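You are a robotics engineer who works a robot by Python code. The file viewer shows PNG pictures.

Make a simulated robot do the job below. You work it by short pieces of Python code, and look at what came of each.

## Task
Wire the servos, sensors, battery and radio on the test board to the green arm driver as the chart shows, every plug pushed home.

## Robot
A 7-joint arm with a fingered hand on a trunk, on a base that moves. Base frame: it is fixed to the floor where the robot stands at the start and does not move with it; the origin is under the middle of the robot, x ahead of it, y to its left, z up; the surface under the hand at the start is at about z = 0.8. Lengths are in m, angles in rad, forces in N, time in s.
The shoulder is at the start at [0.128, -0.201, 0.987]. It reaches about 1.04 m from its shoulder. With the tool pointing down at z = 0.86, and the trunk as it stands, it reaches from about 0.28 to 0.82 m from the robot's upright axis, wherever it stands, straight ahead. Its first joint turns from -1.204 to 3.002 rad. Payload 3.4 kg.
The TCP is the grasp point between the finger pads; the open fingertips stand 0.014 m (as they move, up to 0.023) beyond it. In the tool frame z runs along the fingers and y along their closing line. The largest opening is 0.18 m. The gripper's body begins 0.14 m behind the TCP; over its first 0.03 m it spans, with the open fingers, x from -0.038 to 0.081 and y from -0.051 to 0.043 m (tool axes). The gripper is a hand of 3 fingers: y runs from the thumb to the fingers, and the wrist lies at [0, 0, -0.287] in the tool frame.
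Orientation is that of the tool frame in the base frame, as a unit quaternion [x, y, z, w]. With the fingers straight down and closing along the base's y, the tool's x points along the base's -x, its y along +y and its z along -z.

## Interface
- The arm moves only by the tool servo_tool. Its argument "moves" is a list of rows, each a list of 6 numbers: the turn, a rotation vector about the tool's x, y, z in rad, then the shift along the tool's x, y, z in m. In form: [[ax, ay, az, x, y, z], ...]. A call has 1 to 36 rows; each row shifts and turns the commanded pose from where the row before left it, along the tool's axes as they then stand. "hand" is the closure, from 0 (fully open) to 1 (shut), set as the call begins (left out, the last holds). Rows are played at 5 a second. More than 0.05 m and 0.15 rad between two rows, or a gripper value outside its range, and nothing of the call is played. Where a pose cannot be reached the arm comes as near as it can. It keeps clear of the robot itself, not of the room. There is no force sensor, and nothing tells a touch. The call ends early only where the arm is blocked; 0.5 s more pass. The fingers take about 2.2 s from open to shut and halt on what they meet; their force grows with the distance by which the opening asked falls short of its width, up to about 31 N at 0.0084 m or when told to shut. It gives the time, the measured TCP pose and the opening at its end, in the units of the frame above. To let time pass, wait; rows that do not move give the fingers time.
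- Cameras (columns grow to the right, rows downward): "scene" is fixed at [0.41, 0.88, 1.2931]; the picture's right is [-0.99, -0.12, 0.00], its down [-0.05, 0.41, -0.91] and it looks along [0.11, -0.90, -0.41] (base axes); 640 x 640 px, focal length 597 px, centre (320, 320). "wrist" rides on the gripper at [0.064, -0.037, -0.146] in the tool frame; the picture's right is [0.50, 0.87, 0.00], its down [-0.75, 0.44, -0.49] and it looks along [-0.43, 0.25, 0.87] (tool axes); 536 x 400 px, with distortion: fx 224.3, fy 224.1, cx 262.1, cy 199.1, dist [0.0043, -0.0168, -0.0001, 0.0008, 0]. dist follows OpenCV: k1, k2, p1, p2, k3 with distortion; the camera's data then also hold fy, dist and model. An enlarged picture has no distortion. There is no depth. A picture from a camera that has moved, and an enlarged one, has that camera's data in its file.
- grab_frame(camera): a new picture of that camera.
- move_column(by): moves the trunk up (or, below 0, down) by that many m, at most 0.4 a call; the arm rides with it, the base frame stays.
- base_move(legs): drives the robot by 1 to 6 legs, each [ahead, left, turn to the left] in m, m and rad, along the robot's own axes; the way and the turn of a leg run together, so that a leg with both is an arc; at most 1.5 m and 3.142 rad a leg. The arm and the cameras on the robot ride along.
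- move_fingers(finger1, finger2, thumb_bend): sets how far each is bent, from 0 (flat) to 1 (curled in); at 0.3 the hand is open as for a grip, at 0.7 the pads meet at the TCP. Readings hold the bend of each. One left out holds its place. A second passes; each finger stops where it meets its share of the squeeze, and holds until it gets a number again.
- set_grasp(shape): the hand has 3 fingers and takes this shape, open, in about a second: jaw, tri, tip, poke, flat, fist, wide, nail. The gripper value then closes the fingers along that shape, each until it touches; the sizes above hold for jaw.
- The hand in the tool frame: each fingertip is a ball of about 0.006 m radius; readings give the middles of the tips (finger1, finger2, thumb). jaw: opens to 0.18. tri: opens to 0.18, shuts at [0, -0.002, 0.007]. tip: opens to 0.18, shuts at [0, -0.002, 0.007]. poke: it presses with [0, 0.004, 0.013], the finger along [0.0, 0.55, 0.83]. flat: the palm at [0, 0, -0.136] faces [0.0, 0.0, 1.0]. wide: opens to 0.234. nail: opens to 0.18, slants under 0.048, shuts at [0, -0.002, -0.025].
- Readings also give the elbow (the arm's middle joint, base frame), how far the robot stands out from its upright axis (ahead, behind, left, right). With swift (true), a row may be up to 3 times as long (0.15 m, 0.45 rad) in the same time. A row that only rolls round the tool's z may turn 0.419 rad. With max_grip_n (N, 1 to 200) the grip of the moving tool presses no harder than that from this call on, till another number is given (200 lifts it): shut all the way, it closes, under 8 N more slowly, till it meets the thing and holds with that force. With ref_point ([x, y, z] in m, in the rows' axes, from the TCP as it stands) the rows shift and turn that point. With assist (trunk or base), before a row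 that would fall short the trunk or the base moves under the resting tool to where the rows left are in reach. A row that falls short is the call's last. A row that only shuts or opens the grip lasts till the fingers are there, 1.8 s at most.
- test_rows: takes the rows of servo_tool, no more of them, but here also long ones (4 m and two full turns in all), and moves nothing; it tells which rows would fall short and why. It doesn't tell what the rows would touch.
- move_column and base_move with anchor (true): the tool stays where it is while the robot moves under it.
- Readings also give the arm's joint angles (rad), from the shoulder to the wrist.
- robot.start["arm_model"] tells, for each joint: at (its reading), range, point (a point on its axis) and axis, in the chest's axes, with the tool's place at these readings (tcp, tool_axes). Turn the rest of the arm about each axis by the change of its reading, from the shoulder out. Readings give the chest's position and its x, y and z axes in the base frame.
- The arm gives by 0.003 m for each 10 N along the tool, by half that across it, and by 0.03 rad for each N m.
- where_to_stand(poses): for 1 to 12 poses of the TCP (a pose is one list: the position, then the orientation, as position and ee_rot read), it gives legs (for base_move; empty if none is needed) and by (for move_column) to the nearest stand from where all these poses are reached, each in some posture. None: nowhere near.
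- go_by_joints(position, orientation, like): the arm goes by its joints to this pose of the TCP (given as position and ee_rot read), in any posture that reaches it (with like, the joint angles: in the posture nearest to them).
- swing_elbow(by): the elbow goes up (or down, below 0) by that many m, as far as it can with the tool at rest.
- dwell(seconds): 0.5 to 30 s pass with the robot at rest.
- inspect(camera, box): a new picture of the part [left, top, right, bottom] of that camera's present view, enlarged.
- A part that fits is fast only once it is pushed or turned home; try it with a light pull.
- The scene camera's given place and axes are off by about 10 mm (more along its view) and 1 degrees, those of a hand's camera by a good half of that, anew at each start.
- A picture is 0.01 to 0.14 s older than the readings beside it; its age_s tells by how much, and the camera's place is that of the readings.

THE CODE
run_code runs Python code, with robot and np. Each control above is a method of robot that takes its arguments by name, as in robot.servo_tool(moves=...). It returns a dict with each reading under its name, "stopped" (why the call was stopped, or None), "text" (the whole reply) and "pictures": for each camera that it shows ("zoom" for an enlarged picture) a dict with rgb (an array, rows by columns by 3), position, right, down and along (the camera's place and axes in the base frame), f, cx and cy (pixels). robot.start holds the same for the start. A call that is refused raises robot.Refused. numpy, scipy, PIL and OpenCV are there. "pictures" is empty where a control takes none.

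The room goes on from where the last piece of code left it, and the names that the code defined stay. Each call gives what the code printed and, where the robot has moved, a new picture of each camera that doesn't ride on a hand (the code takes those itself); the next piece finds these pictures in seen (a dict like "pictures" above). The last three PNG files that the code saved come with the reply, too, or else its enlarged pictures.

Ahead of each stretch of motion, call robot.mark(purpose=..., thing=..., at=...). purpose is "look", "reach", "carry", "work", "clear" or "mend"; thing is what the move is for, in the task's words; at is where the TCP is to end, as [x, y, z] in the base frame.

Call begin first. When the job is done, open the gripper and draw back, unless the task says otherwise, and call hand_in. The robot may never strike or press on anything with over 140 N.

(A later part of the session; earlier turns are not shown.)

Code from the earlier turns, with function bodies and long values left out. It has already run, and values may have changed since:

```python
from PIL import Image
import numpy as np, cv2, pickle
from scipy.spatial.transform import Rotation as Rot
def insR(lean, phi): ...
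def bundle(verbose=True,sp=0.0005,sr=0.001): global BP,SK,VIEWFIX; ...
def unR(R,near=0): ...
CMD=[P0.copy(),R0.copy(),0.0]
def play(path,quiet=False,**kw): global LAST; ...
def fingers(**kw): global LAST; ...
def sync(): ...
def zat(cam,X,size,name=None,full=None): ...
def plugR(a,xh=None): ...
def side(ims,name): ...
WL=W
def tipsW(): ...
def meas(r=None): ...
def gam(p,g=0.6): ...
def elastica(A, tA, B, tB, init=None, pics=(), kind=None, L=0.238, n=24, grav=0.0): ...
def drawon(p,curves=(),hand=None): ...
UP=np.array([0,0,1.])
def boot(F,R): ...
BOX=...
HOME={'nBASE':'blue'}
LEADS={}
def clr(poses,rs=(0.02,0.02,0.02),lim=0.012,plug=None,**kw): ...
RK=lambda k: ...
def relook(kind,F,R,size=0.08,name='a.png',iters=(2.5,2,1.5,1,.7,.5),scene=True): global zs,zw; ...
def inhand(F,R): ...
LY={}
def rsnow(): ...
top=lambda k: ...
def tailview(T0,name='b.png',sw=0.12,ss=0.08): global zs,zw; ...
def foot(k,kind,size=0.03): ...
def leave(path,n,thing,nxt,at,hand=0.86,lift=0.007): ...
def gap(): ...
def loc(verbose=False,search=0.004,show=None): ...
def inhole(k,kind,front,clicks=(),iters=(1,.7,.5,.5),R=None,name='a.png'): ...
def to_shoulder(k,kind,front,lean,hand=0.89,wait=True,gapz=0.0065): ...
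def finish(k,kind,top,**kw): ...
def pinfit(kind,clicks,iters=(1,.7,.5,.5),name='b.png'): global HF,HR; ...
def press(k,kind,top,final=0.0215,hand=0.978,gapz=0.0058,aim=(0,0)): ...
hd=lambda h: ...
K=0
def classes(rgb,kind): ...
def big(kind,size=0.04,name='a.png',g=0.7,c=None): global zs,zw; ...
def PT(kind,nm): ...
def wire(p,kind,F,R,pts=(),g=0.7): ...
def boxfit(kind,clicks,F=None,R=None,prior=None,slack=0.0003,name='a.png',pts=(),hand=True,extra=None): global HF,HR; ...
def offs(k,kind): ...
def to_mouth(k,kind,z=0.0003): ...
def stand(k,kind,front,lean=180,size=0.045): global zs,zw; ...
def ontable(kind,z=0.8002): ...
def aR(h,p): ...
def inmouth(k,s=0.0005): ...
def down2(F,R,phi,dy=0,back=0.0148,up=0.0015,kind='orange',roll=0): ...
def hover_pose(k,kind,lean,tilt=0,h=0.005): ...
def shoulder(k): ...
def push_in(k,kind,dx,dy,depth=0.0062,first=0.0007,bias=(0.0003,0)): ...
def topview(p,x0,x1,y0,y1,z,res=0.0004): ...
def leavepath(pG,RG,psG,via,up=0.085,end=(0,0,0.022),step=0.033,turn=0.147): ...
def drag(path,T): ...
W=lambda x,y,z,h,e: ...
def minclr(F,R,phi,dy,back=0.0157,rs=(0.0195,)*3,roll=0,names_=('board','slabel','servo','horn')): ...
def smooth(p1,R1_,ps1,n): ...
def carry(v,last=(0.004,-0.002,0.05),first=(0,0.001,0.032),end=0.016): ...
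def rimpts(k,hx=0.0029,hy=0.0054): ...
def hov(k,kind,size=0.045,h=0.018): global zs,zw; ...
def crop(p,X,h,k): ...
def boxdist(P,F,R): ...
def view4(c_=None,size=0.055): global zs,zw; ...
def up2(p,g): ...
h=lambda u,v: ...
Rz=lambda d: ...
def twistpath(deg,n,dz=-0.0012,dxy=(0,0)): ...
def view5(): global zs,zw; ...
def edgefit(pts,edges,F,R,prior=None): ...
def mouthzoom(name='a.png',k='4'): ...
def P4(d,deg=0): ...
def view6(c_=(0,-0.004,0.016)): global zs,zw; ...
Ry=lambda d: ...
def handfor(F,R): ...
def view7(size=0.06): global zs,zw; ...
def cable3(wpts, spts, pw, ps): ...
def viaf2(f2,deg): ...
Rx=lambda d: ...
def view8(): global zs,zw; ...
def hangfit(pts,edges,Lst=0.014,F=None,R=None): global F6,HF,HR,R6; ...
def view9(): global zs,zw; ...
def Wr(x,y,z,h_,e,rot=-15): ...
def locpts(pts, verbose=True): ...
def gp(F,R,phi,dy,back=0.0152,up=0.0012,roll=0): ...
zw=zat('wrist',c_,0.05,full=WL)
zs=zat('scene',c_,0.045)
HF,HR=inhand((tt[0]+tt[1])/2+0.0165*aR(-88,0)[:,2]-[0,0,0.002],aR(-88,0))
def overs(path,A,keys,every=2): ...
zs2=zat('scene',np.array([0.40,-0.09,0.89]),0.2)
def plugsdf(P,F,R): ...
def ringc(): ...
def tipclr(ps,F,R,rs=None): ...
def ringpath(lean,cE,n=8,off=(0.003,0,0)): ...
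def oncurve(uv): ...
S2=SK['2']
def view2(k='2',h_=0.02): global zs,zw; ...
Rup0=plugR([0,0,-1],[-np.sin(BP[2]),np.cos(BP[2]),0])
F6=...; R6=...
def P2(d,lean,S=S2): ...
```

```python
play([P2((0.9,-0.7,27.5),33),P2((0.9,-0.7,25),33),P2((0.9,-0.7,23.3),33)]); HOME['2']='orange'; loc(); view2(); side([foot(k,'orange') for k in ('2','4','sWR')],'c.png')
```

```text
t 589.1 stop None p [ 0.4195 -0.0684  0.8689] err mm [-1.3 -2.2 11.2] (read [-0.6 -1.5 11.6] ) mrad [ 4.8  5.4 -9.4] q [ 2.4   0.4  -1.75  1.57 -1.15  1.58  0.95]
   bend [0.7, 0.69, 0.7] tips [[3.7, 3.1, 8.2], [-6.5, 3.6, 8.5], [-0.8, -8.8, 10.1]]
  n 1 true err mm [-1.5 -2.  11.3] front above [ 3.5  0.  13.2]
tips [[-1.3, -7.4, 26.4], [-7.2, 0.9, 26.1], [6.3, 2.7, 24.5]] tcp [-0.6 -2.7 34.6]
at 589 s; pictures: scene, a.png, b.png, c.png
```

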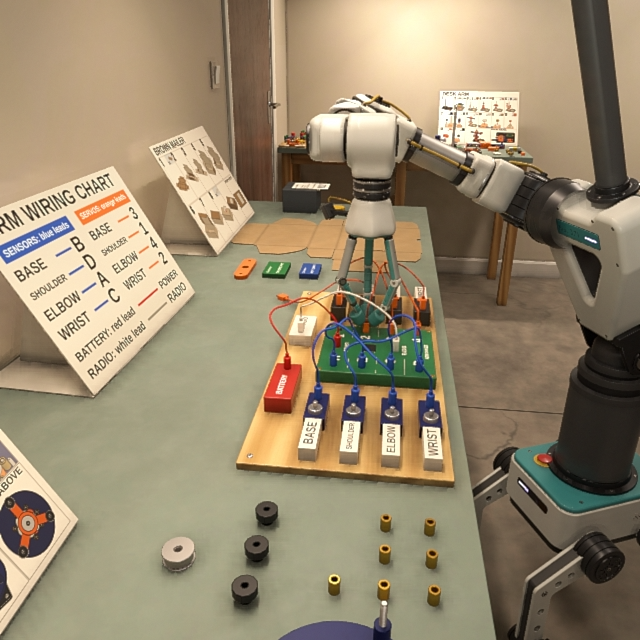

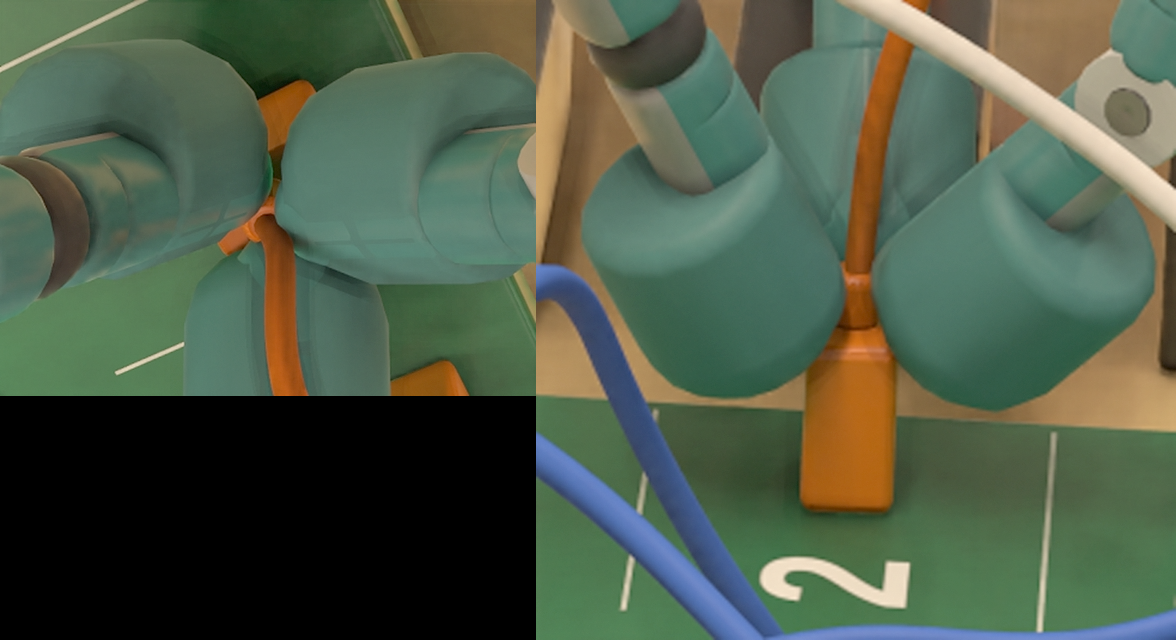

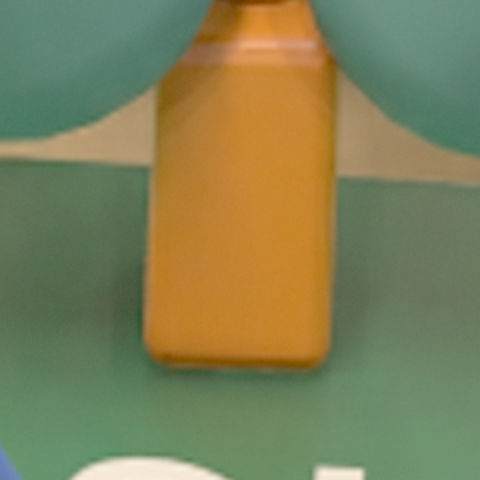

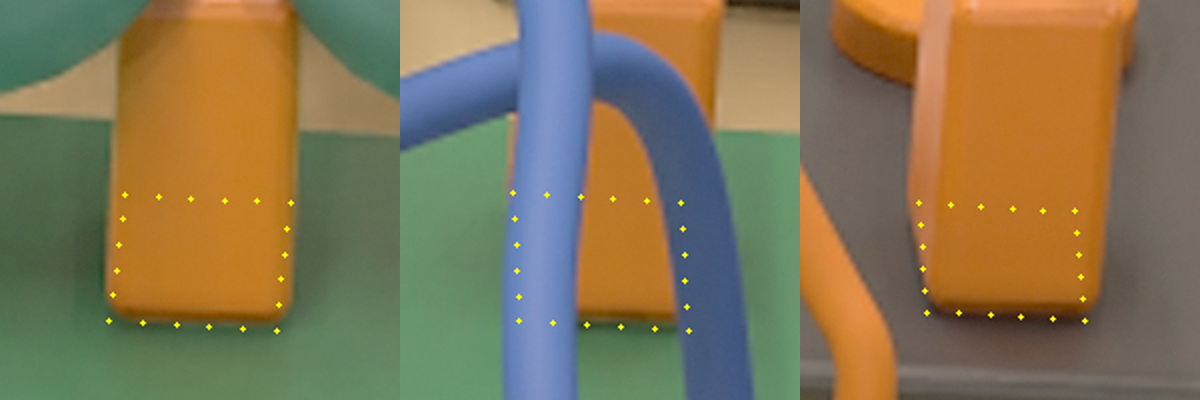

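```python
F2,R2=LY['o2f'][:2]; print(LY['o2f'])
tailview(F2-0.01*R2[:,2],'a.png',sw=0.08,ss=0.07); side([wire(p,'orange',F2,R2,()) for p in (zw,zs)],'b.png')
zs2=zat('scene',np.array([0.48,-0.15,0.88]),0.3); side([drawon(WL,[LEADS['o2']]),drawon(zs2,[LEADS['o2']])],'c.png')
```

```text
('orange', array([ 0.6058, -0.2766,  0.8048]), array([[ 0.6863, -0.0011,  0.7273],
       [ 0.7273, -0.0056, -0.6863],
       [ 0.0048,  1.    , -0.0031]]))
Traceback (most recent call last):
  File "code467", line 2, in <module>
    tailview(F2-0.01*R2[:,2],'a.png',sw=0.08,ss=0.07); side([wire(p,'orange',F2,R2,()) for p in (zw,zs)],'b.png')
                     ~~^^^^^
IndexError: too many indices for array: array is 1-dimensional, but 2 were indexed
at 589 s; pictures: none, as the robot has not moved
```

```python
_,F2,R2=LY['o2f']
tailview(F2-0.01*R2[:,2],'a.png',sw=0.08,ss=0.07); side([wire(p,'orange',F2,R2,()) for p in (zw,zs)],'b.png')
zs2=zat('scene',np.array([0.48,-0.15,0.88]),0.3); side([drawon(WL,[LEADS['o2']]),drawon(zs2,[LEADS['o2']])],'c.png'); print(LEADS['o2'][::3].round(3)); print(BOX)
```

```text
[[ 0.422 -0.162  0.868]
 [ 0.435 -0.167  0.893]
 [ 0.46  -0.178  0.904]
 [ 0.487 -0.189  0.901]
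 [ 0.511 -0.2    0.887]
 [ 0.532 -0.21   0.869]
 [ 0.552 -0.219  0.849]
 [ 0.573 -0.23   0.83 ]
 [ 0.595 -0.242  0.815]]
[('table', (-0.13, 0.8), (-1.5, 1.5), 0.8), ('board', (-0.102, 0.165), (-0.2884771713206268, 0.29), 0.812), ('driver', (-0.094, 0.094), (-0.077, 0.077), 0.8344), ('chip', (0.003, 0.027), (-0.01, 0.01), 0.838), ('battery', (0.116, 0.152), (0.075, 0.171), 0.8384), ('radiobox', (0.116, 0.152), (-0.108, -0.036), 0.8344), ('servo', (0.0655, 0.0905), (-0.205, -0.145), 0.8424), ('horn', (0.07, 0.086), (-0.198, -0.182), 0.847), ('slabel', (0.0675, 0.0885), (-0.2778, -0.205), 0.8392), ('sensor', (0.064, 0.092), (0.145, 0.205), 0.8324), ('knob', (0.068, 0.088), (0.18, 0.2), 0.84), ('shaft', (0.075, 0.081), (0.187, 0.193), 0.848), ('nlabel', (0.068, 0.088), (0.205, 0.274), 0.834), ('servo', (0.013499999999999998, 0.0385), (-0.205, -0.145), 0.8424), ('horn', (0.018, 0.034), (-0.198, -0.182), 0.847), ('slabel', (0.0155, 0.0365), (-0.2778, -0.205), 0.8392), ('sensor', (0.011999999999999999, 0.04), (0.145, 0.205), 0.8324), ('knob', (0.016, 0.036), (0.18, 0.2), 0.84), ('shaft', (0.023, 0.028999999999999998), (0.187, 0.193), 0.848), ('nlabel', (0.016, 0.036), (0.205, 0.274), 0.834), ('servo', (-0.0385, -0.013499999999999998), (-0.205, -0.145), 0.8424), ('horn', (-0.034, -0.018), (-0.198, -0.182), 0.847), ('slabel', (-0.0365, -0.0155), (-0.2778, -0.205), 0.8392), ('sensor', (-0.04, -0.011999999999999999), (0.145, 0.205), 0.8324), ('knob', (-0.036, -0.016), (0.18, 0.2), 0.84), ('shaft', (-0.028999999999999998, -0.023), (0.187, 0.193), 0.848), ('nlabel', (-0.036, -0.016), (0.205, 0.274), 0.834), ('servo', (-0.0905, -0.0655), (-0.205, -0.145), 0.8424), ('horn', (-0.086, -0.07), (-0.198, -0.182), 0.847), ('slabel', (-0.0885, -0.0675), (-0.2778, -0.205), 0.8392), ('sensor',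 (-0.092, -0.064), (0.145, 0.205), 0.8324), ('knob', (-0.088, -0.068), (0.18, 0.2), 0.84), ('shaft', (-0.081, -0.075), (0.187, 0.193), 0.848), ('nlabel', (-0.088, -0.068), (0.205, 0.274), 0.834)]
at 589 s; pictures: a.png, b.png, c.png
```

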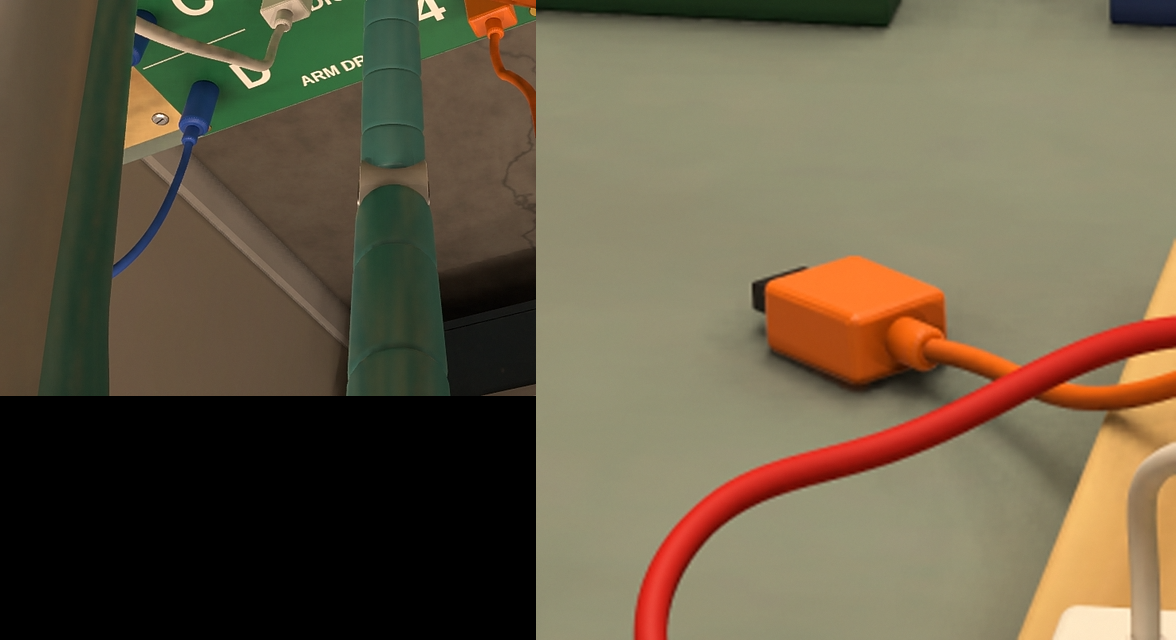

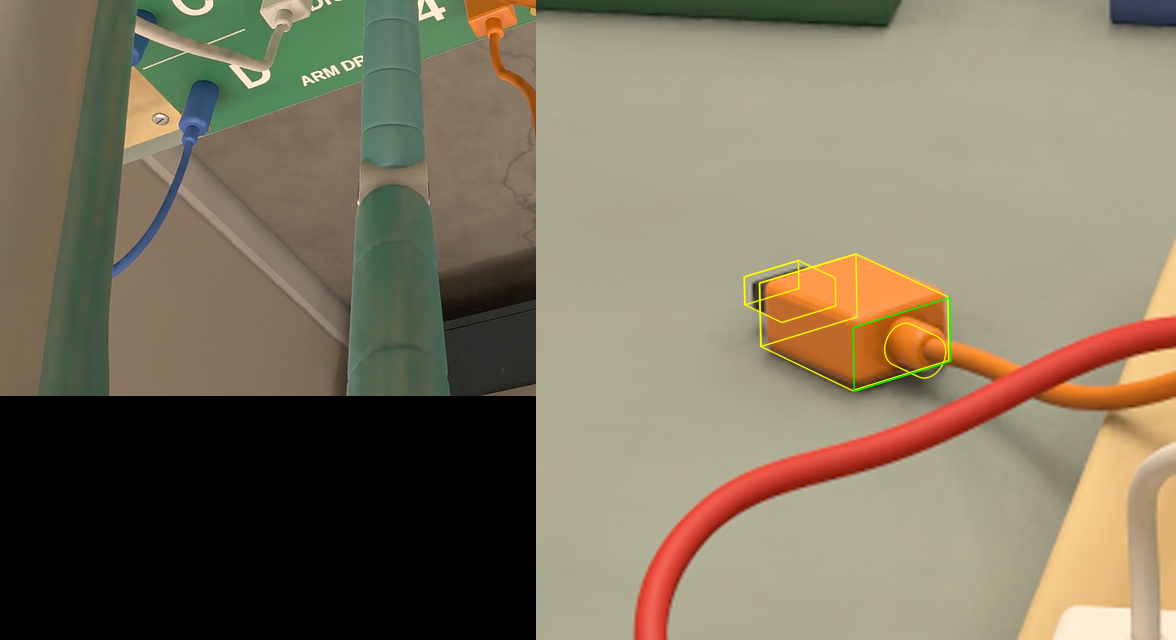

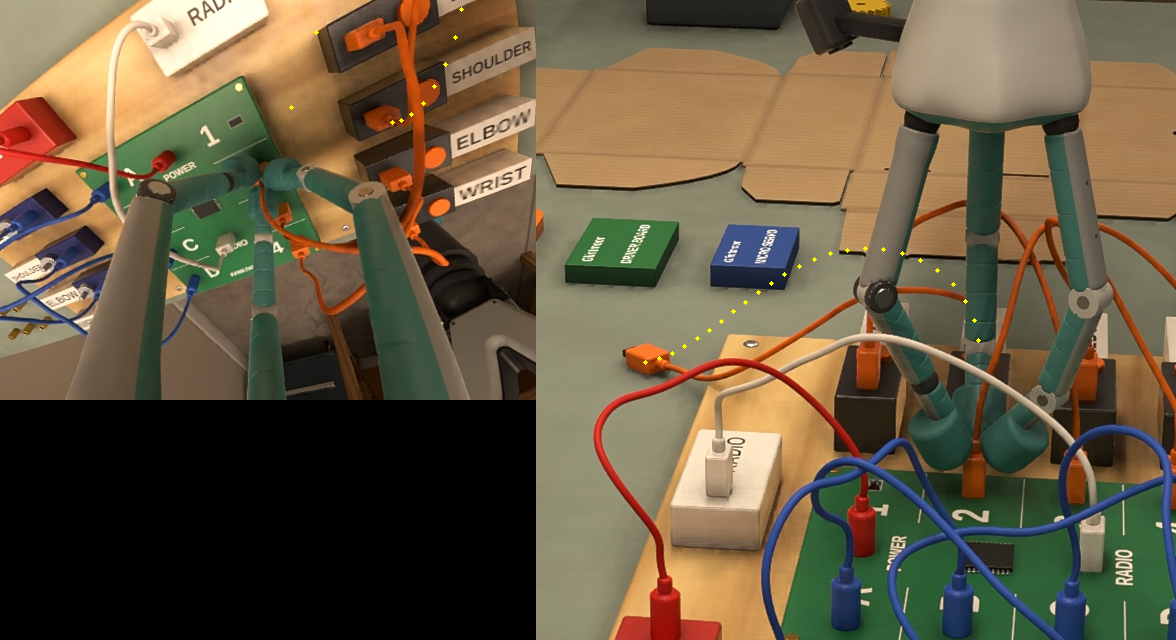

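```python
zw_=zw; F2,R2=boxfit('orange',[('s','ft2',(230,284)),('s','fb2',(233,346)),('s','ft1',(320,255)),('s','rt2',(318,322)),('s','rb2',(320,387)),('s','rt1',(409,296)),('s','B',(394,349))],F=F2,R=R2,prior=lambda F,R:np.r_[ontable('orange')(F,R),R[2,0]/0.03],hand=False,slack=0.00005)
zs2=zat('scene',np.array([0.48,-0.15,0.88]),0.3)
LEADS['o2']=elastica(top('sSH'),UP,boot(F2,R2)[0],-R2[:,2],init=[(0.43,-0.168,0.888),(0.47,-0.19,0.882),(0.52,-0.21,0.84),(0.56,-0.235,0.812)],pics=[zs2],kind='orange')
LEADS['o4']=elastica(top('sWR'),UP,top('2'),UP,pics=[zs2],kind='orange'); Image.fromarray(drawon(zs2,[LEADS['o2'],LEADS['o4']])).save('c.png')
import io,contextlib
def predict(F,R,phi,dy,roll,tilt=2,yaw=0,back=0.0155):
    global HF,HR
    pt,Rt=gp(F,R,phi,dy,back=back,roll=roll,up=0.0015); HF0,HR0=HF,HR
    HF=Rt.T@(F+0.002*R[:,2]-pt); HR=Rt.T@R
    p,Q=hover_pose('1','orange',0,tilt); Z=Rot.from_rotvec([0,0,np.radians(yaw)]).as_matrix(); p=SK['1']+Z@(p-SK['1']); Q=Z@Q; HF,HR=HF0,HR0
    d=clr([(p-[0,0,0.008],Q)],rs=(0.0135,0.0135,0.013),lim=0.03)
    return d.get('plug radio',(30,))[0],d.get('radiobox',(30,))[0]
R2f=aR(np.degrees(np.arctan2(R2[1,2],R2[0,2])),0); F2[2]=0.8046
for phi in (44,48):
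  print('phi',phi,'cols dy=-12..12: (pick clearance, radio plug, radio box)')
  for roll in (-10,-5,0,5,10):
    print(roll,[(float(minclr(F2,R2f,phi,dy,roll=roll)),*map(float,predict(F2,R2f,phi,dy,roll))) for dy in (-12,-6,0,6,12)])
```

```text
res mm [0.3 0.3 0.2 0.3 0.5 0.3 0.2] off [-0. -0. -0.] F [ 0.6057 -0.2777  0.8044] head -43.7 pitch 2.1 x [ 0.691  0.723 -0.008]
phi 44 cols dy=-12..12: (pick clearance, radio plug, radio box)
-10 [(0.8, -7.5, 4.6), (0.8, -7.5, 5.4), (0.9, -7.5, 6.4), (1.1, -6.4, 7.4), (1.6, -6.5, 8.5)]
-5 [(-1.7, -5.8, 5.6), (-1.7, -6.2, 5.9), (-1.7, -6.5, 6.4), (-1.5, -6.7, 6.9), (-0.9, -6.2, 7.6)]
0 [(-4.4, 0.2, 6.6), (-4.4, -0.1, 6.4), (-4.4, -0.5, 6.4), (-4.1, -0.8, 6.4), (-3.1, -1.1, 6.6)]
5 [(-6.2, 6.1, 7.6), (-6.2, 5.9, 6.9), (-6.2, 5.6, 6.4), (-5.9, 5.2, 5.9), (-5.9, 4.8, 5.6)]
10 [(-8.5, 12.1, 8.5), (-8.5, 11.9, 7.4), (-8.5, 11.4, 6.3), (-8.5, 10.7, 5.4), (-8.5, 9.9, 4.6)]
phi 48 cols dy=-12..12: (pick clearance, radio plug, radio box)
-10 [(2.2, -7.5, 1.0), (2.3, -7.5, 1.7), (2.4, -7.5, 2.6), (2.7, -7.5, 3.7), (3.2, -7.5, 4.9)]
-5 [(-0.3, -4.7, 2.0), (-0.3, -5.7, 2.2), (-0.2, -6.5, 2.7), (0.1, -7.3, 3.2), (0.7, -7.5, 3.9)]
0 [(-2.9, 1.1, 3.0), (-2.9, 0.3, 2.7), (-2.9, -0.5, 2.7), (-2.6, -1.3, 2.7), (-1.8, -2.1, 3.0)]
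5 [(-5.6, 7.0, 3.9), (-5.6, 6.3, 3.2), (-5.6, 5.5, 2.7), (-5.1, 4.7, 2.2), (-3.8, 3.8, 2.0)]
10 [(-7.2, 12.9, 4.9), (-7.2, 12.3, 3.7), (-7.2, 11.5, 2.6), (-7.2, 10.4, 1.7), (-7.2, 9.1, 1.0)]
at 589 s; pictures: a.png, c.png
```

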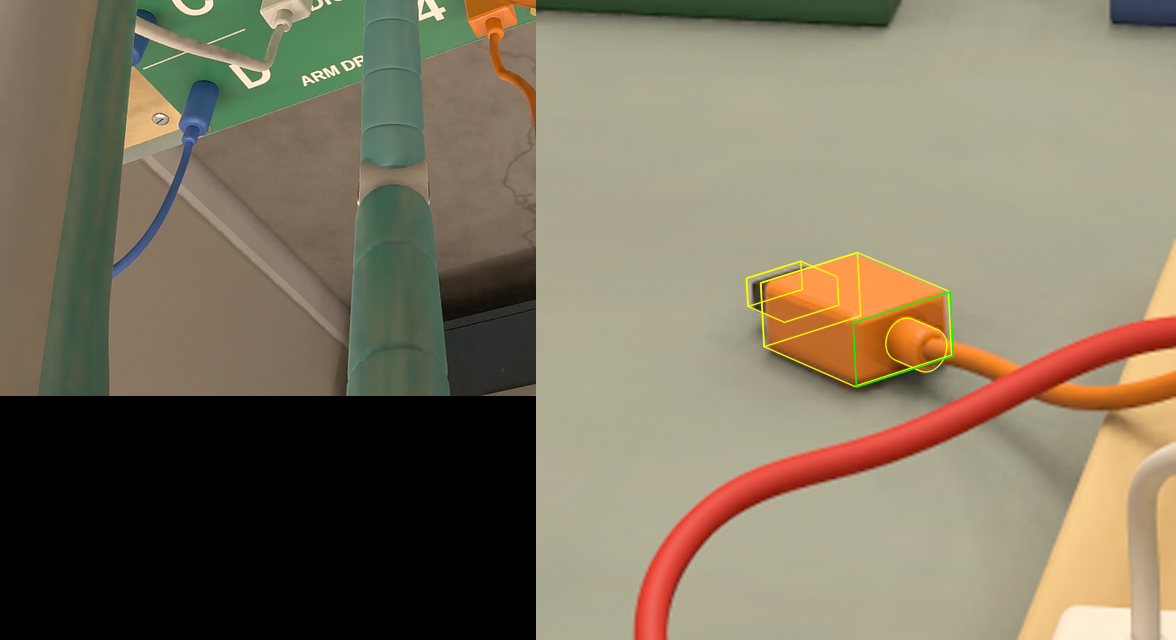

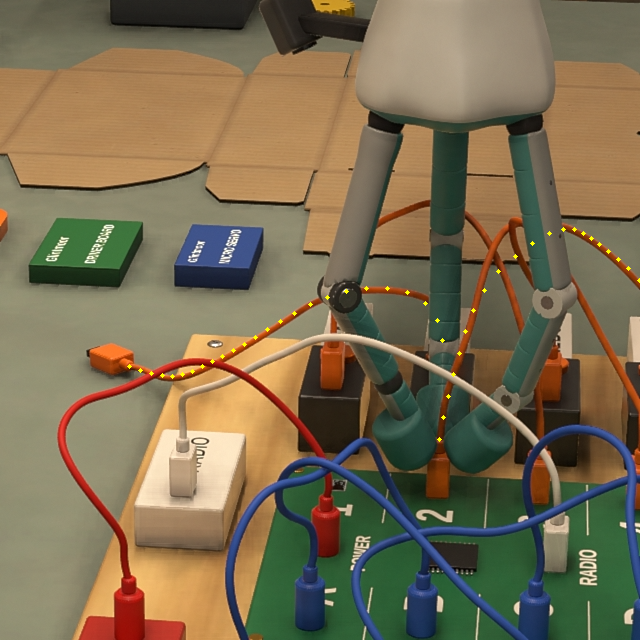

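```python
def predict(F,R,phi,dy,roll,tilt=2,yaw=0,side_=0,back=0.0155,rt=0.014,full=False):
    global HF,HR
    pt,Rt=gp(F,R,phi,dy,back=back,roll=roll,up=0.0015); HF0,HR0=HF,HR
    HF=Rt.T@(F+0.0005*R[:,2]+[0,0,0.001]-pt); HR=Rt.T@R
    p,Q=hover_pose('1','orange',0,tilt); tip=SK['1']+[0,0,0.005]; Z=Rot.from_rotvec([np.radians(side_),0,0]).as_matrix()@Rot.from_rotvec([0,0,np.radians(yaw)]).as_matrix(); p=tip+Z@(p-tip); Q=Z@Q; HF,HR=HF0,HR0
    d=clr([(p-[0,0,0.008],Q)],rs=(0.0135,0.0135,rt),lim=0.03)
    return d if full else (d.get('plug radio',(30,))[0],d.get('radiobox',(30,))[0],d.get('driver',(30,))[0])
for phi in (50,53,56,59):
  print('phi',phi,'cols dy=0,6,12: (pick clearance, radio plug, radio box, driver)')
  for roll in (-3,0,3):
    print(roll,[(float(minclr(F2,R2f,phi,dy,roll=roll)),*map(float,predict(F2,R2f,phi,dy,roll,tilt=phi-45,yaw=-4,side_=3))) for dy in (0,6,12)])
print(predict(F2,R2f,55,6,0,tilt=10,yaw=-4,side_=3,full=True))
```

```text
phi 50 cols dy=0,6,12: (pick clearance, radio plug, radio box, driver)
-3 [(-0.5, 1.6, 1.2, -0.9), (-0.3, 0.5, 1.6, -0.6), (0.4, -0.5, 2.3, -0.2)]
0 [(-2.2, 5.2, 1.0, -0.9), (-1.9, 4.1, 1.2, -0.7), (-1.1, 3.0, 1.5, -0.4)]
3 [(-3.8, 8.9, 0.9, -1.0), (-3.5, 7.7, 0.7, -0.9), (-2.4, 6.5, 0.8, -0.6)]
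phi 53 cols dy=0,6,12: (pick clearance, radio plug, radio box, driver)
-3 [(0.6, 1.7, 1.1, -1.0), (0.9, 0.2, 1.6, -0.7), (1.5, -1.1, 2.2, -0.3)]
0 [(-1.1, 5.3, 0.9, -1.0), (-0.7, 3.8, 1.1, -0.8), (0.0, 2.3, 1.5, -0.5)]
3 [(-2.7, 8.9, 0.8, -1.1), (-2.4, 7.3, 0.7, -1.0), (-1.4, 5.8, 0.8, -0.7)]
phi 56 cols dy=0,6,12: (pick clearance, radio plug, radio box, driver)
-3 [(1.6, 1.9, 0.9, -1.2), (2.0, 0.1, 1.4, -0.9), (2.7, -1.6, 2.1, -0.4)]
0 [(-0.0, 5.4, 0.8, -1.2), (0.4, 3.5, 1.0, -1.0), (1.1, 1.7, 1.4, -0.6)]
3 [(-1.7, 8.9, 0.6, -1.3), (-1.3, 7.0, 0.6, -1.1), (-0.4, 5.1, 0.7, -0.8)]
phi 59 cols dy=0,6,12: (pick clearance, radio plug, radio box, driver)
-3 [(2.7, 1.9, 0.8, -1.4), (3.1, -0.1, 1.3, -1.1), (3.8, -2.0, 2.1, -0.7)]
0 [(1.1, 5.5, 0.7, -1.5), (1.5, 3.4, 0.9, -1.2), (2.2, 1.3, 1.4, -0.8)]
3 [(-0.6, 9.0, 0.6, -1.5), (-0.2, 6.8, 0.5, -1.4), (0.7, 4.5, 0.7, -1.0)]
{'board': (21.4, 'f2.0', 0), 'driver': (-1.0, 'f2.0', 0), 'radiobox': (1.0, 'f2.1', 0), 'plug radio': (3.6, 'f2.1', 0), 'plug 2': (29.4, 'f0.0', 0), 'lead red': (26.5, 'f1.1', 0), 'lead white': (-4.0, 'f1.1', 0), 'lead o1': (25.9, 'f0.2', 0)}
at 589 s; pictures: none, as the robot has not moved
```

```python
pG,RG=gp(F2,R2f,52,3,roll=0,up=0.0026); psG=np.degrees(unR(RG,0.8)[1]); print(psG,clr([(pG,RG)],rs=(0.0195,)*3,lim=0.02))
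path=leavepath(pG,RG,psG,[((0.475,-0.115,1.0),0.3),((0.555,-0.215,0.955),0.75),((0.592,-0.263,0.885),0.98)],up=0.095,end=(0,0,0.024),step=0.03)
for j,p in enumerate(path): print(j,p[0].round(3),clr([p],rs=(0.0205,)*3,lim=0.01))
```

```text
49.261308242029166 {'table': (-0.0, 'f0.0', 0), 'board': (-0.8, 'f0.0', 0), 'lead o2': (10.8, 'f1.0', 0), 'o2f': (1.9, 'f1.0', 0)}
17 (6, 'every row is in reach') {} {'lead white': (1.0, 'f2.1', 0), 'lead o1': (-2.1, 'f0.0', 2), 'lead o3': (7.1, 'f1.1', 0), 'lead o4': (8.9, 'f1.0', 1)}
0 [ 0.419 -0.068  0.888] {'lead white': (1.0, 'f2.1', 0), 'lead o1': (7.9, 'f0.1', 0), 'lead o3': (7.1, 'f1.1', 0)}
1 [ 0.42  -0.068  0.917] {'lead white': (9.9, 'f2.1', 0), 'lead o1': (-0.1, 'f0.1', 0), 'lead o3': (8.2, 'f1.0', 0), 'lead o4': (8.9, 'f1.0', 0)}
2 [ 0.42  -0.069  0.946] {'lead o1': (-2.1, 'f0.0', 0)}
3 [ 0.425 -0.073  0.974] {}
4 [ 0.443 -0.087  0.989] {}
5 [ 0.46  -0.101  0.997] {}
6 [ 0.477 -0.117  1.   ] {}
7 [ 0.495 -0.137  0.996] {}
8 [ 0.512 -0.158  0.989] {}
9 [ 0.528 -0.18   0.978] {}
10 [ 0.544 -0.201  0.965] {}
11 [ 0.559 -0.22   0.951] {}
12 [ 0.573 -0.238  0.932] {}
13 [ 0.584 -0.253  0.91 ] {}
14 [ 0.592 -0.263  0.884] {}
15 [ 0.596 -0.268  0.856] {}
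16 [ 0.596 -0.269  0.842] {}
at 589 s; pictures: scene
```

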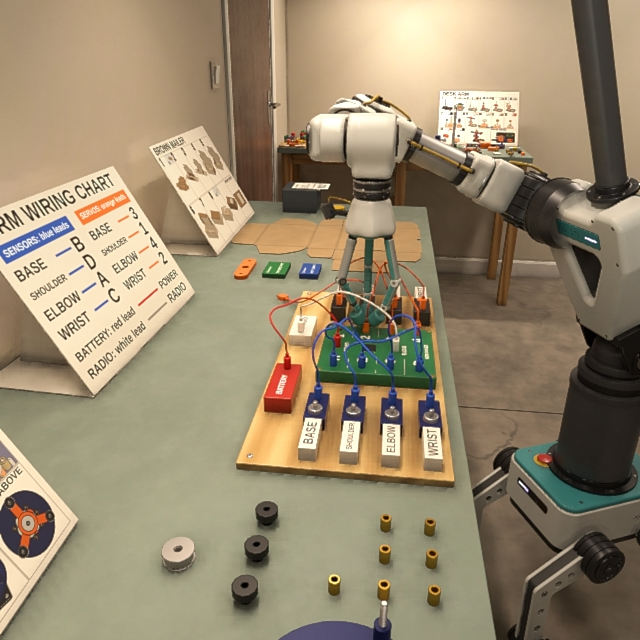

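```python
tgt=SK['1']
leave(path,3,'orange plug in socket 2','free plug of the SHOULDER servo lead',pG,hand=0.855,lift=0.016)
F1,R1=relook('orange',F2,R2f,size=0.06); side([gam(p,0.7)['rgb'] for p in (zw,zs)],'b.png')
side([zat('scene',np.array([0.40,-0.09,0.89]),0.2)['rgb'],foot('2','orange')],'c.png')
```

```text
t 593.9 stop None p [ 0.5915 -0.2694  0.8398] err mm [-4.7 -0.9 -1.9] (read [-2.  -1.5 -2.1] ) mrad [-0.   5.9 -6.3] q [ 2.59  0.54 -2.15  1.74 -1.62  1.66  2.13]
   bend [0.64, 0.64, 0.64] tips [[17.7, 9.6, 6.7], [-16.6, 9.8, 7.3], [0.3, -18.8, 6.4]]
no landmarks
  n 0 true err mm [-4.7 -0.9 -1.9] front above [ 140.3 -214.1   -8.5]
F [ 0.6056 -0.2754  0.8043] moved [-0.1  2.3 -0.3] head -44.1 pitch down 1.7 x [0.6964 0.7175 0.0131] off [ 0.1 -0.4  1. ] [123, 53]
at 594 s; pictures: scene, a.png, b.png, c.png
```

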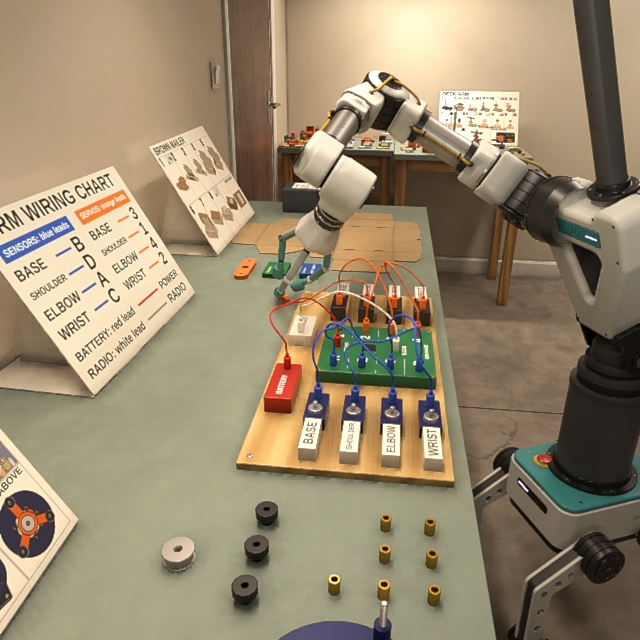

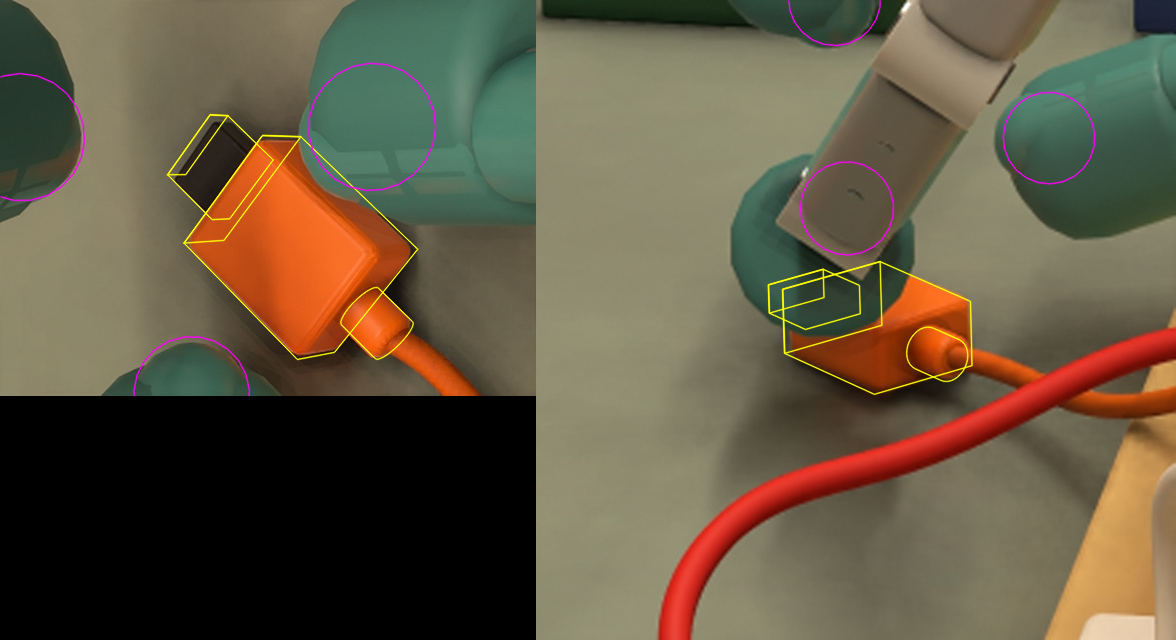

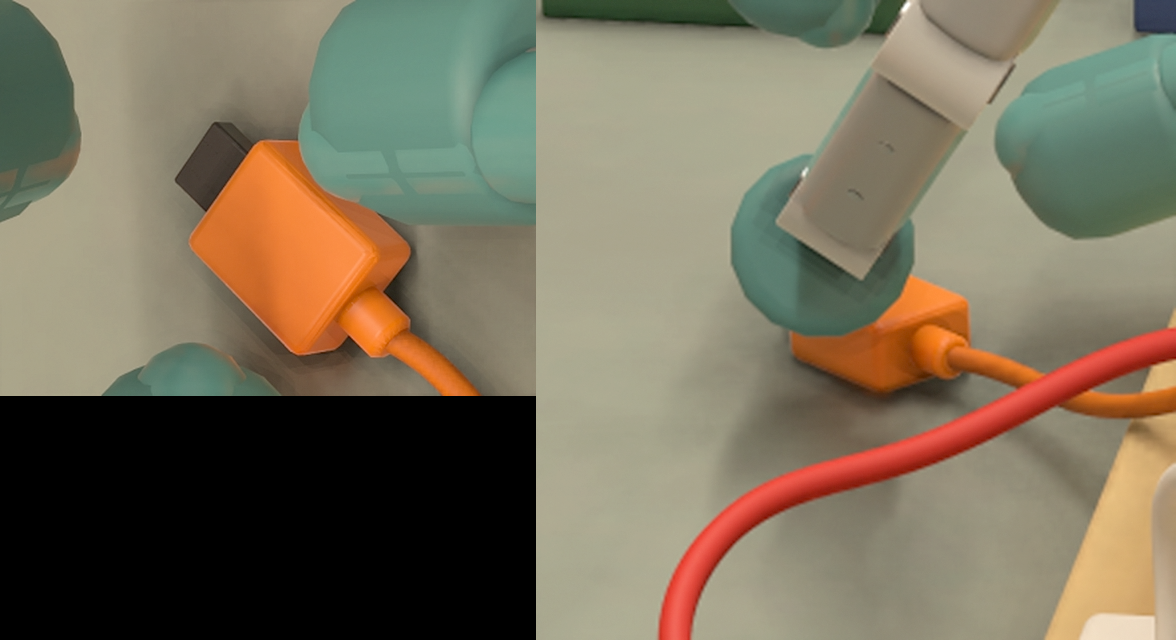

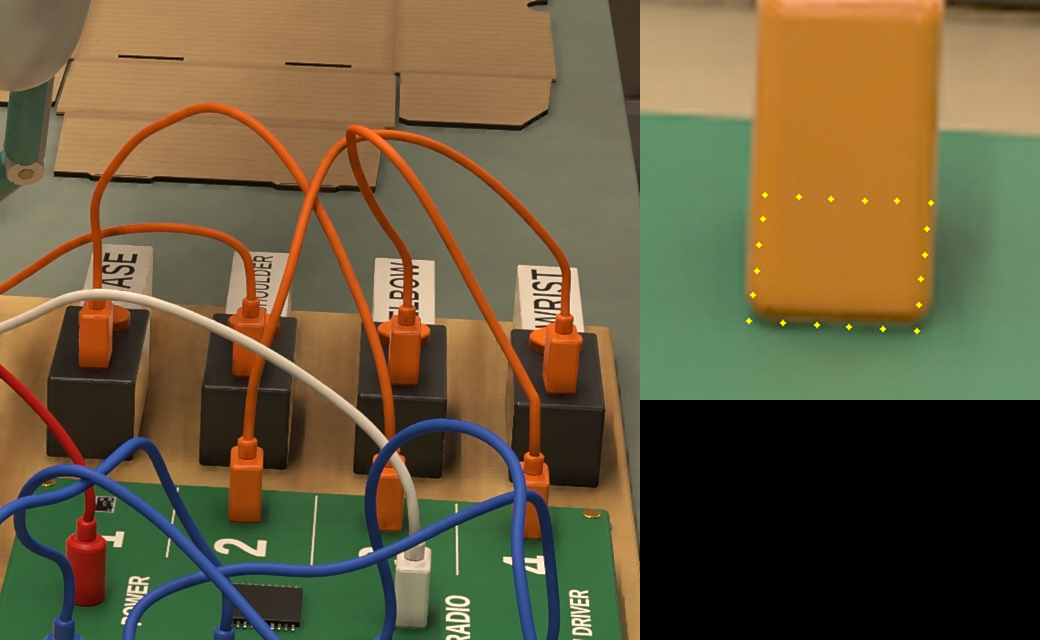

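```python
R1=aR(-44,1.0); F1[2]=0.8046
print([minclr(F1,R1,52,dy,back=0.0155) for dy in (0,3,6)])
F2,R2=down2(F1,R1,52,dy=2,back=0.0155,up=0.0018); print(clr([meas()],rs=rsnow()))
Image.fromarray(zat('scene',np.array([0.565,-0.27,0.82]),0.07)['rgb']).save('b.png')
```

```text
[-0.8, -0.7, -0.5]
t 595.3 stop None p [ 0.5992 -0.2648  0.8178] err mm [3.  1.3 0.7] (read [ 3.7 -0.5  3.1] ) mrad [-1.2 -2.6  7. ] q [ 2.55  0.53 -2.15  1.72 -1.64  1.63  2.15]
   bend [0.64, 0.64, 0.64] tips [[17.7, 9.6, 6.7], [-16.6, 9.8, 7.3], [0.3, -18.8, 6.4]]
no landmarks
  n 0 true err mm [3.  1.3 0.7] front above [ 147.7 -209.5  -30.6]
F [ 0.6066 -0.2737  0.8032] moved [ 1.   1.7 -1.4] head -40.3 pitch down 9.0 x [0.651  0.758  0.0411] off [-0.8 -0.2  0.3] [118, 27]
to go mm [-2.   0.4 -2.1] tips z [0.8067 0.8061 0.8241] tips in plug frame [[-15.6, 1.7, -15.8], [18.7, -0.1, -14.7], [2.2, 21.8, 4.1]]
{'table': (-0.0, 'f0.0', 0), 'board': (0.4, 'f0.0', 0), 'lead o2': (7.6, 'f0.0', 0), 'o2f': (-0.6, 'f0.0', 0)}
at 595 s; pictures: scene, a.png, b.png
```

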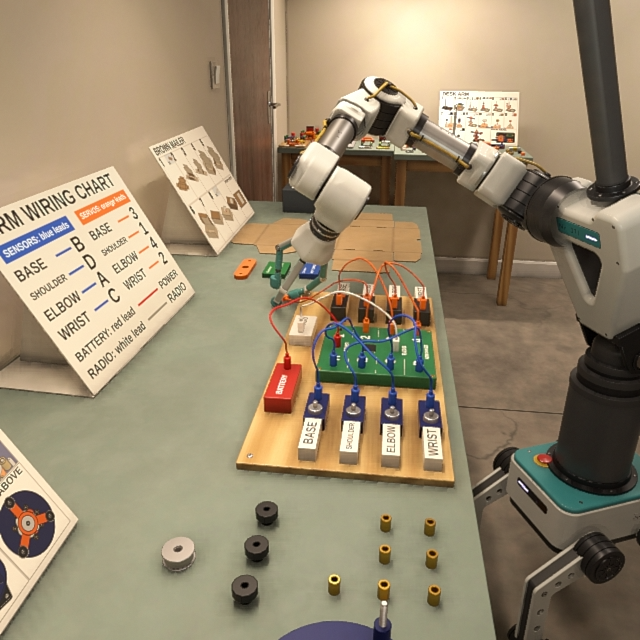

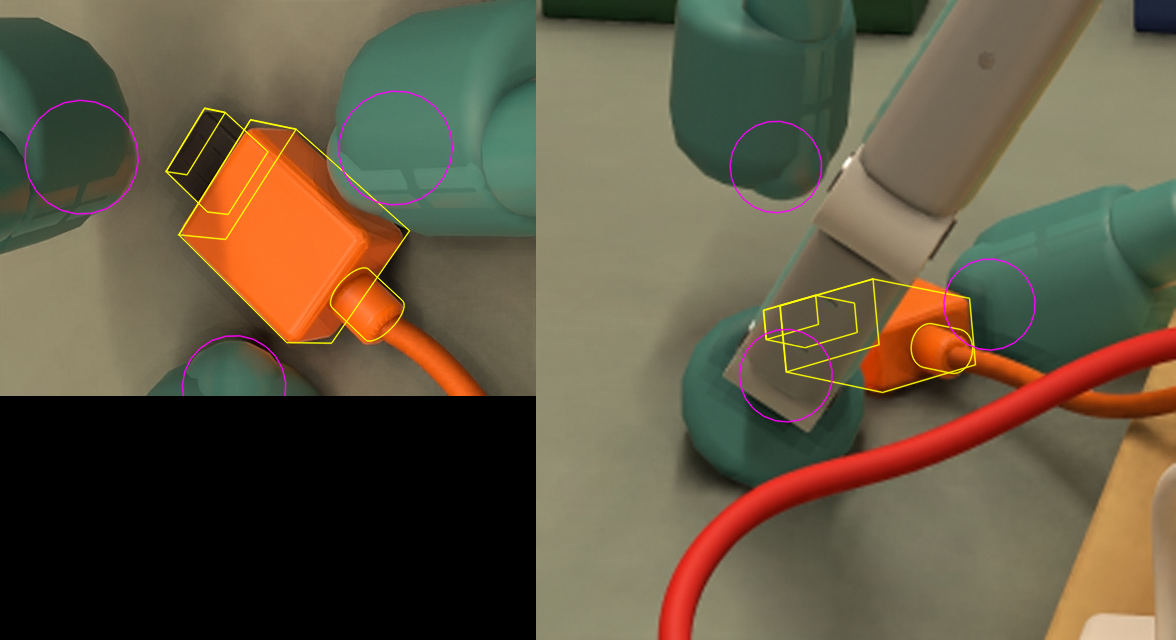

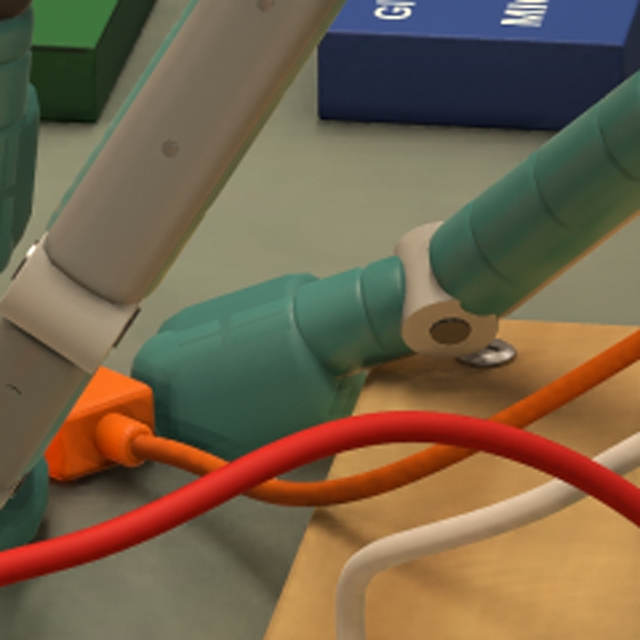

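```python
F1,R1=boxfit('orange',[('w','ft1',(252,127)),('w','fb1',(297,130)),('w','ft2',(180,236)),('w','rt1',(367,237)),('w','rb1',(403,235)),('w','rt2',(290,343)),('w','rb2',(331,336)),('w','B',(385,322)),('s','rt1',(431,299)),('s','B',(417,354)),('s','rb2',(345,391))],F=F1,R=R1,prior=ontable('orange'),hand=False,slack=0.001)
print(np.round((tipsW()-F1)@R1*1e3,1))
```

```text
res mm [0.3 0.5 0.4 0.2 0.4 0.2 0.5 0.3 0.1 0.1 0.1] off [-0.5 -0.1  0.1] F [ 0.6061 -0.274   0.8044] head -42.2 pitch 6.3 x [ 0.672  0.741 -0.006]
[[-15.6   0.6 -14.9]
 [ 18.7   0.2 -15. ]
 [  1.9  20.4   5.3]]
at 595 s; pictures: a.png
```

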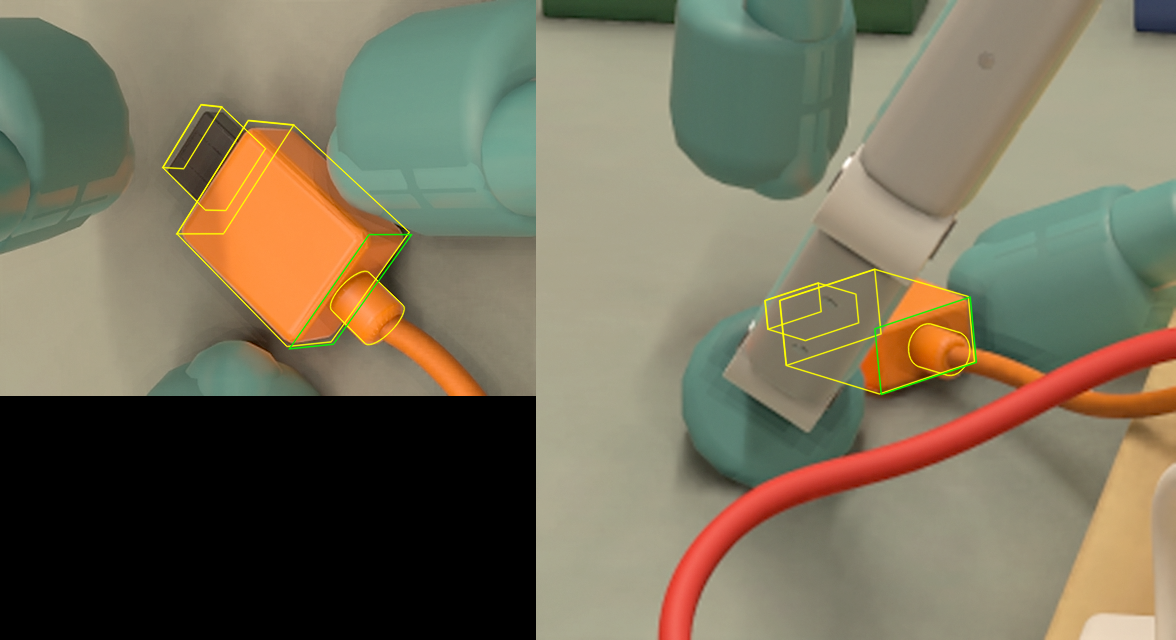

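```python
p0=meas()[0]; play([(CMD[0]+[-0.003,-0.0003,0.0003],CMD[1],CMD[2])]); loc(); print((meas()[0]-p0)*1e3); tp=(tipsW()-F1)@R1*1e3; print(np.round(tp,1),np.round(tipsW()[:,2],4))
if -18.3<tp[:2,2].mean()<-15.8 and abs(tp[:2,0].mean()+0.5)<2.2:
    fingers(finger1=.69,finger2=.686,thumb_bend=.665); loc(); print(gap())
    HF,HR=inhand(F1+0.002*R1[:,2],R1); big('orange',name='b.png',size=0.042)
```

```text
t 596.1 stop None p [ 0.5967 -0.267   0.8198] err mm [ 3.5 -0.5  2.4] (read [ 3.1 -0.6  2.1] ) mrad [-0.6 -4.8  4.5] q [ 2.55  0.53 -2.15  1.73 -1.64  1.63  2.16]
   bend [0.65, 0.64, 0.64] tips [[15.1, 8.0, 6.8], [-17.1, 8.7, 8.2], [0.3, -18.8, 6.4]]
no landmarks
  n 0 true err mm [ 3.5 -0.5  2.4] front above [ 145.3 -211.7  -28.6]
[-2.4769 -2.1359  1.9933]
[[-16.3   3.5 -14.3]
 [ 16.    2.3 -14.2]
 [ -1.4  22.4   4.7]] [0.8095 0.8081 0.8261]
at 596 s; pictures: scene
```

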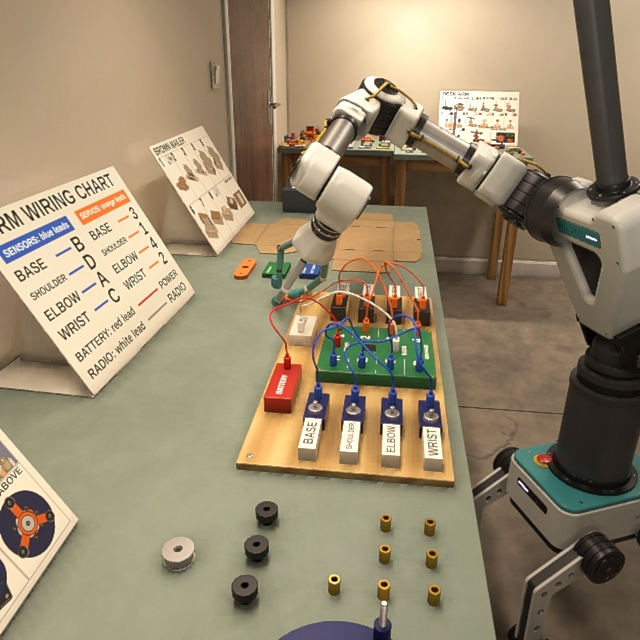

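```python
c_=F1-0.008*R1[:,2]; zw=zat('wrist',c_,0.055,full=WL); zs=zat('scene',c_,0.06); side([gam(zw,0.8)['rgb'],gam(zs,0.8)['rgb']],'a.png')
Image.fromarray(zat('scene',np.array([0.565,-0.27,0.82]),0.07)['rgb']).save('b.png')
```

```text
at 596 s; pictures: a.png, b.png
```

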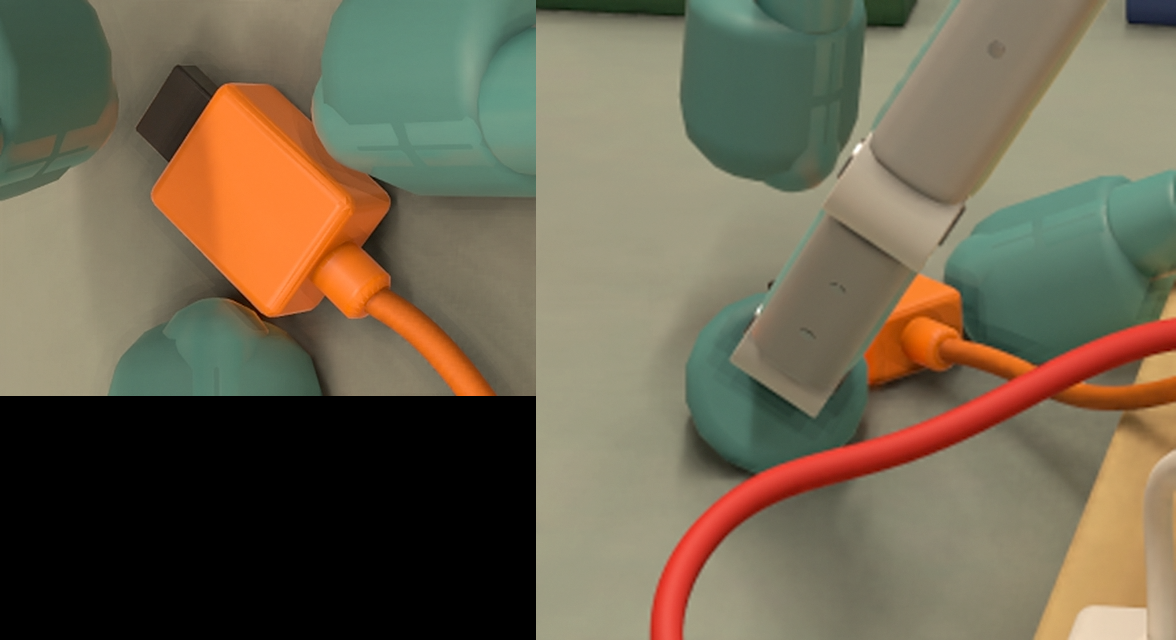

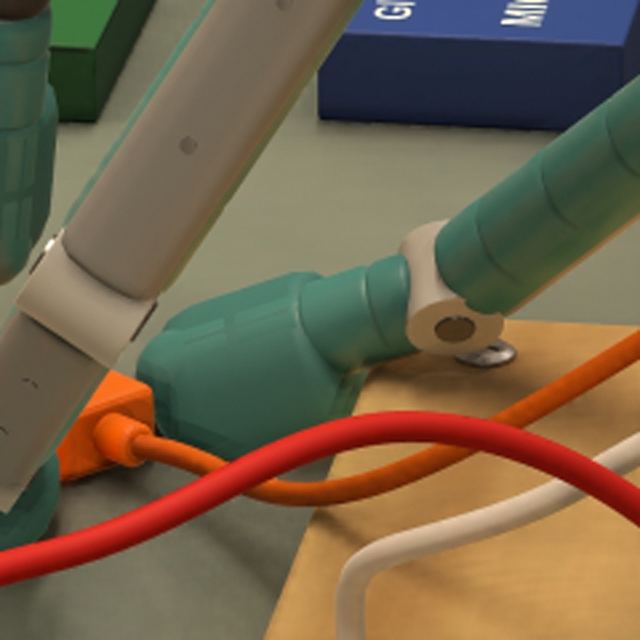

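```python
F3,R3=boxfit('orange',[('w','ft1',(223,82)),('w','fb1',(272,85)),('w','ft2',(150,195)),('w','rt1',(351,204)),('w','rb1',(391,203)),('w','rt2',(270,318)),('w','rb2',(313,311)),('w','B',(371,297)),('s','rt1',(424,290)),('s','B',(409,346)),('s','rb2',(338,384))],F=F1,R=R1,hand=False,slack=0.0015)
print(np.round((tipsW()-F3)@R3*1e3,1))
F4,R4=boxfit('orange',[('w','ft1',(223,82)),('w','fb1',(272,85)),('w','ft2',(150,195)),('w','rt1',(351,204)),('w','rb1',(391,203)),('w','rt2',(270,318)),('w','rb2',(313,311)),('w','B',(371,297)),('s','rt1',(424,290)),('s','B',(409,346)),('s','rb2',(338,384))],F=F1,R=R1,hand=False,slack=0.0015,prior=ontable('orange',0.8015))
print(np.round((tipsW()-F4)@R4*1e3,1))
```

```text
res mm [0.2 0.3 0.3 0.1 0.3 0.1 0.  0.2 0.1 0.1 0.2] off [-1.4  0.  -0.5] F [ 0.6068 -0.2753  0.8053] head -43.3 pitch 4.7 x [ 0.684  0.729 -0.027]
[[-16.1   2.6 -15.2]
 [ 16.1   1.9 -15.7]
 [ -1.2  21.2   4. ]]
res mm [0.2 0.3 0.3 0.1 0.4 0.2 0.1 0.2 0.1 0.1 0.2] off [-1.1  0.3 -1. ] F [ 0.6065 -0.2753  0.8058] head -43.3 pitch 4.7 x [ 0.684  0.729 -0.026]
[[-15.9   2.1 -15. ]
 [ 16.4   1.4 -15.5]
 [ -1.   20.7   4.3]]
at 596 s; pictures: a.png
```

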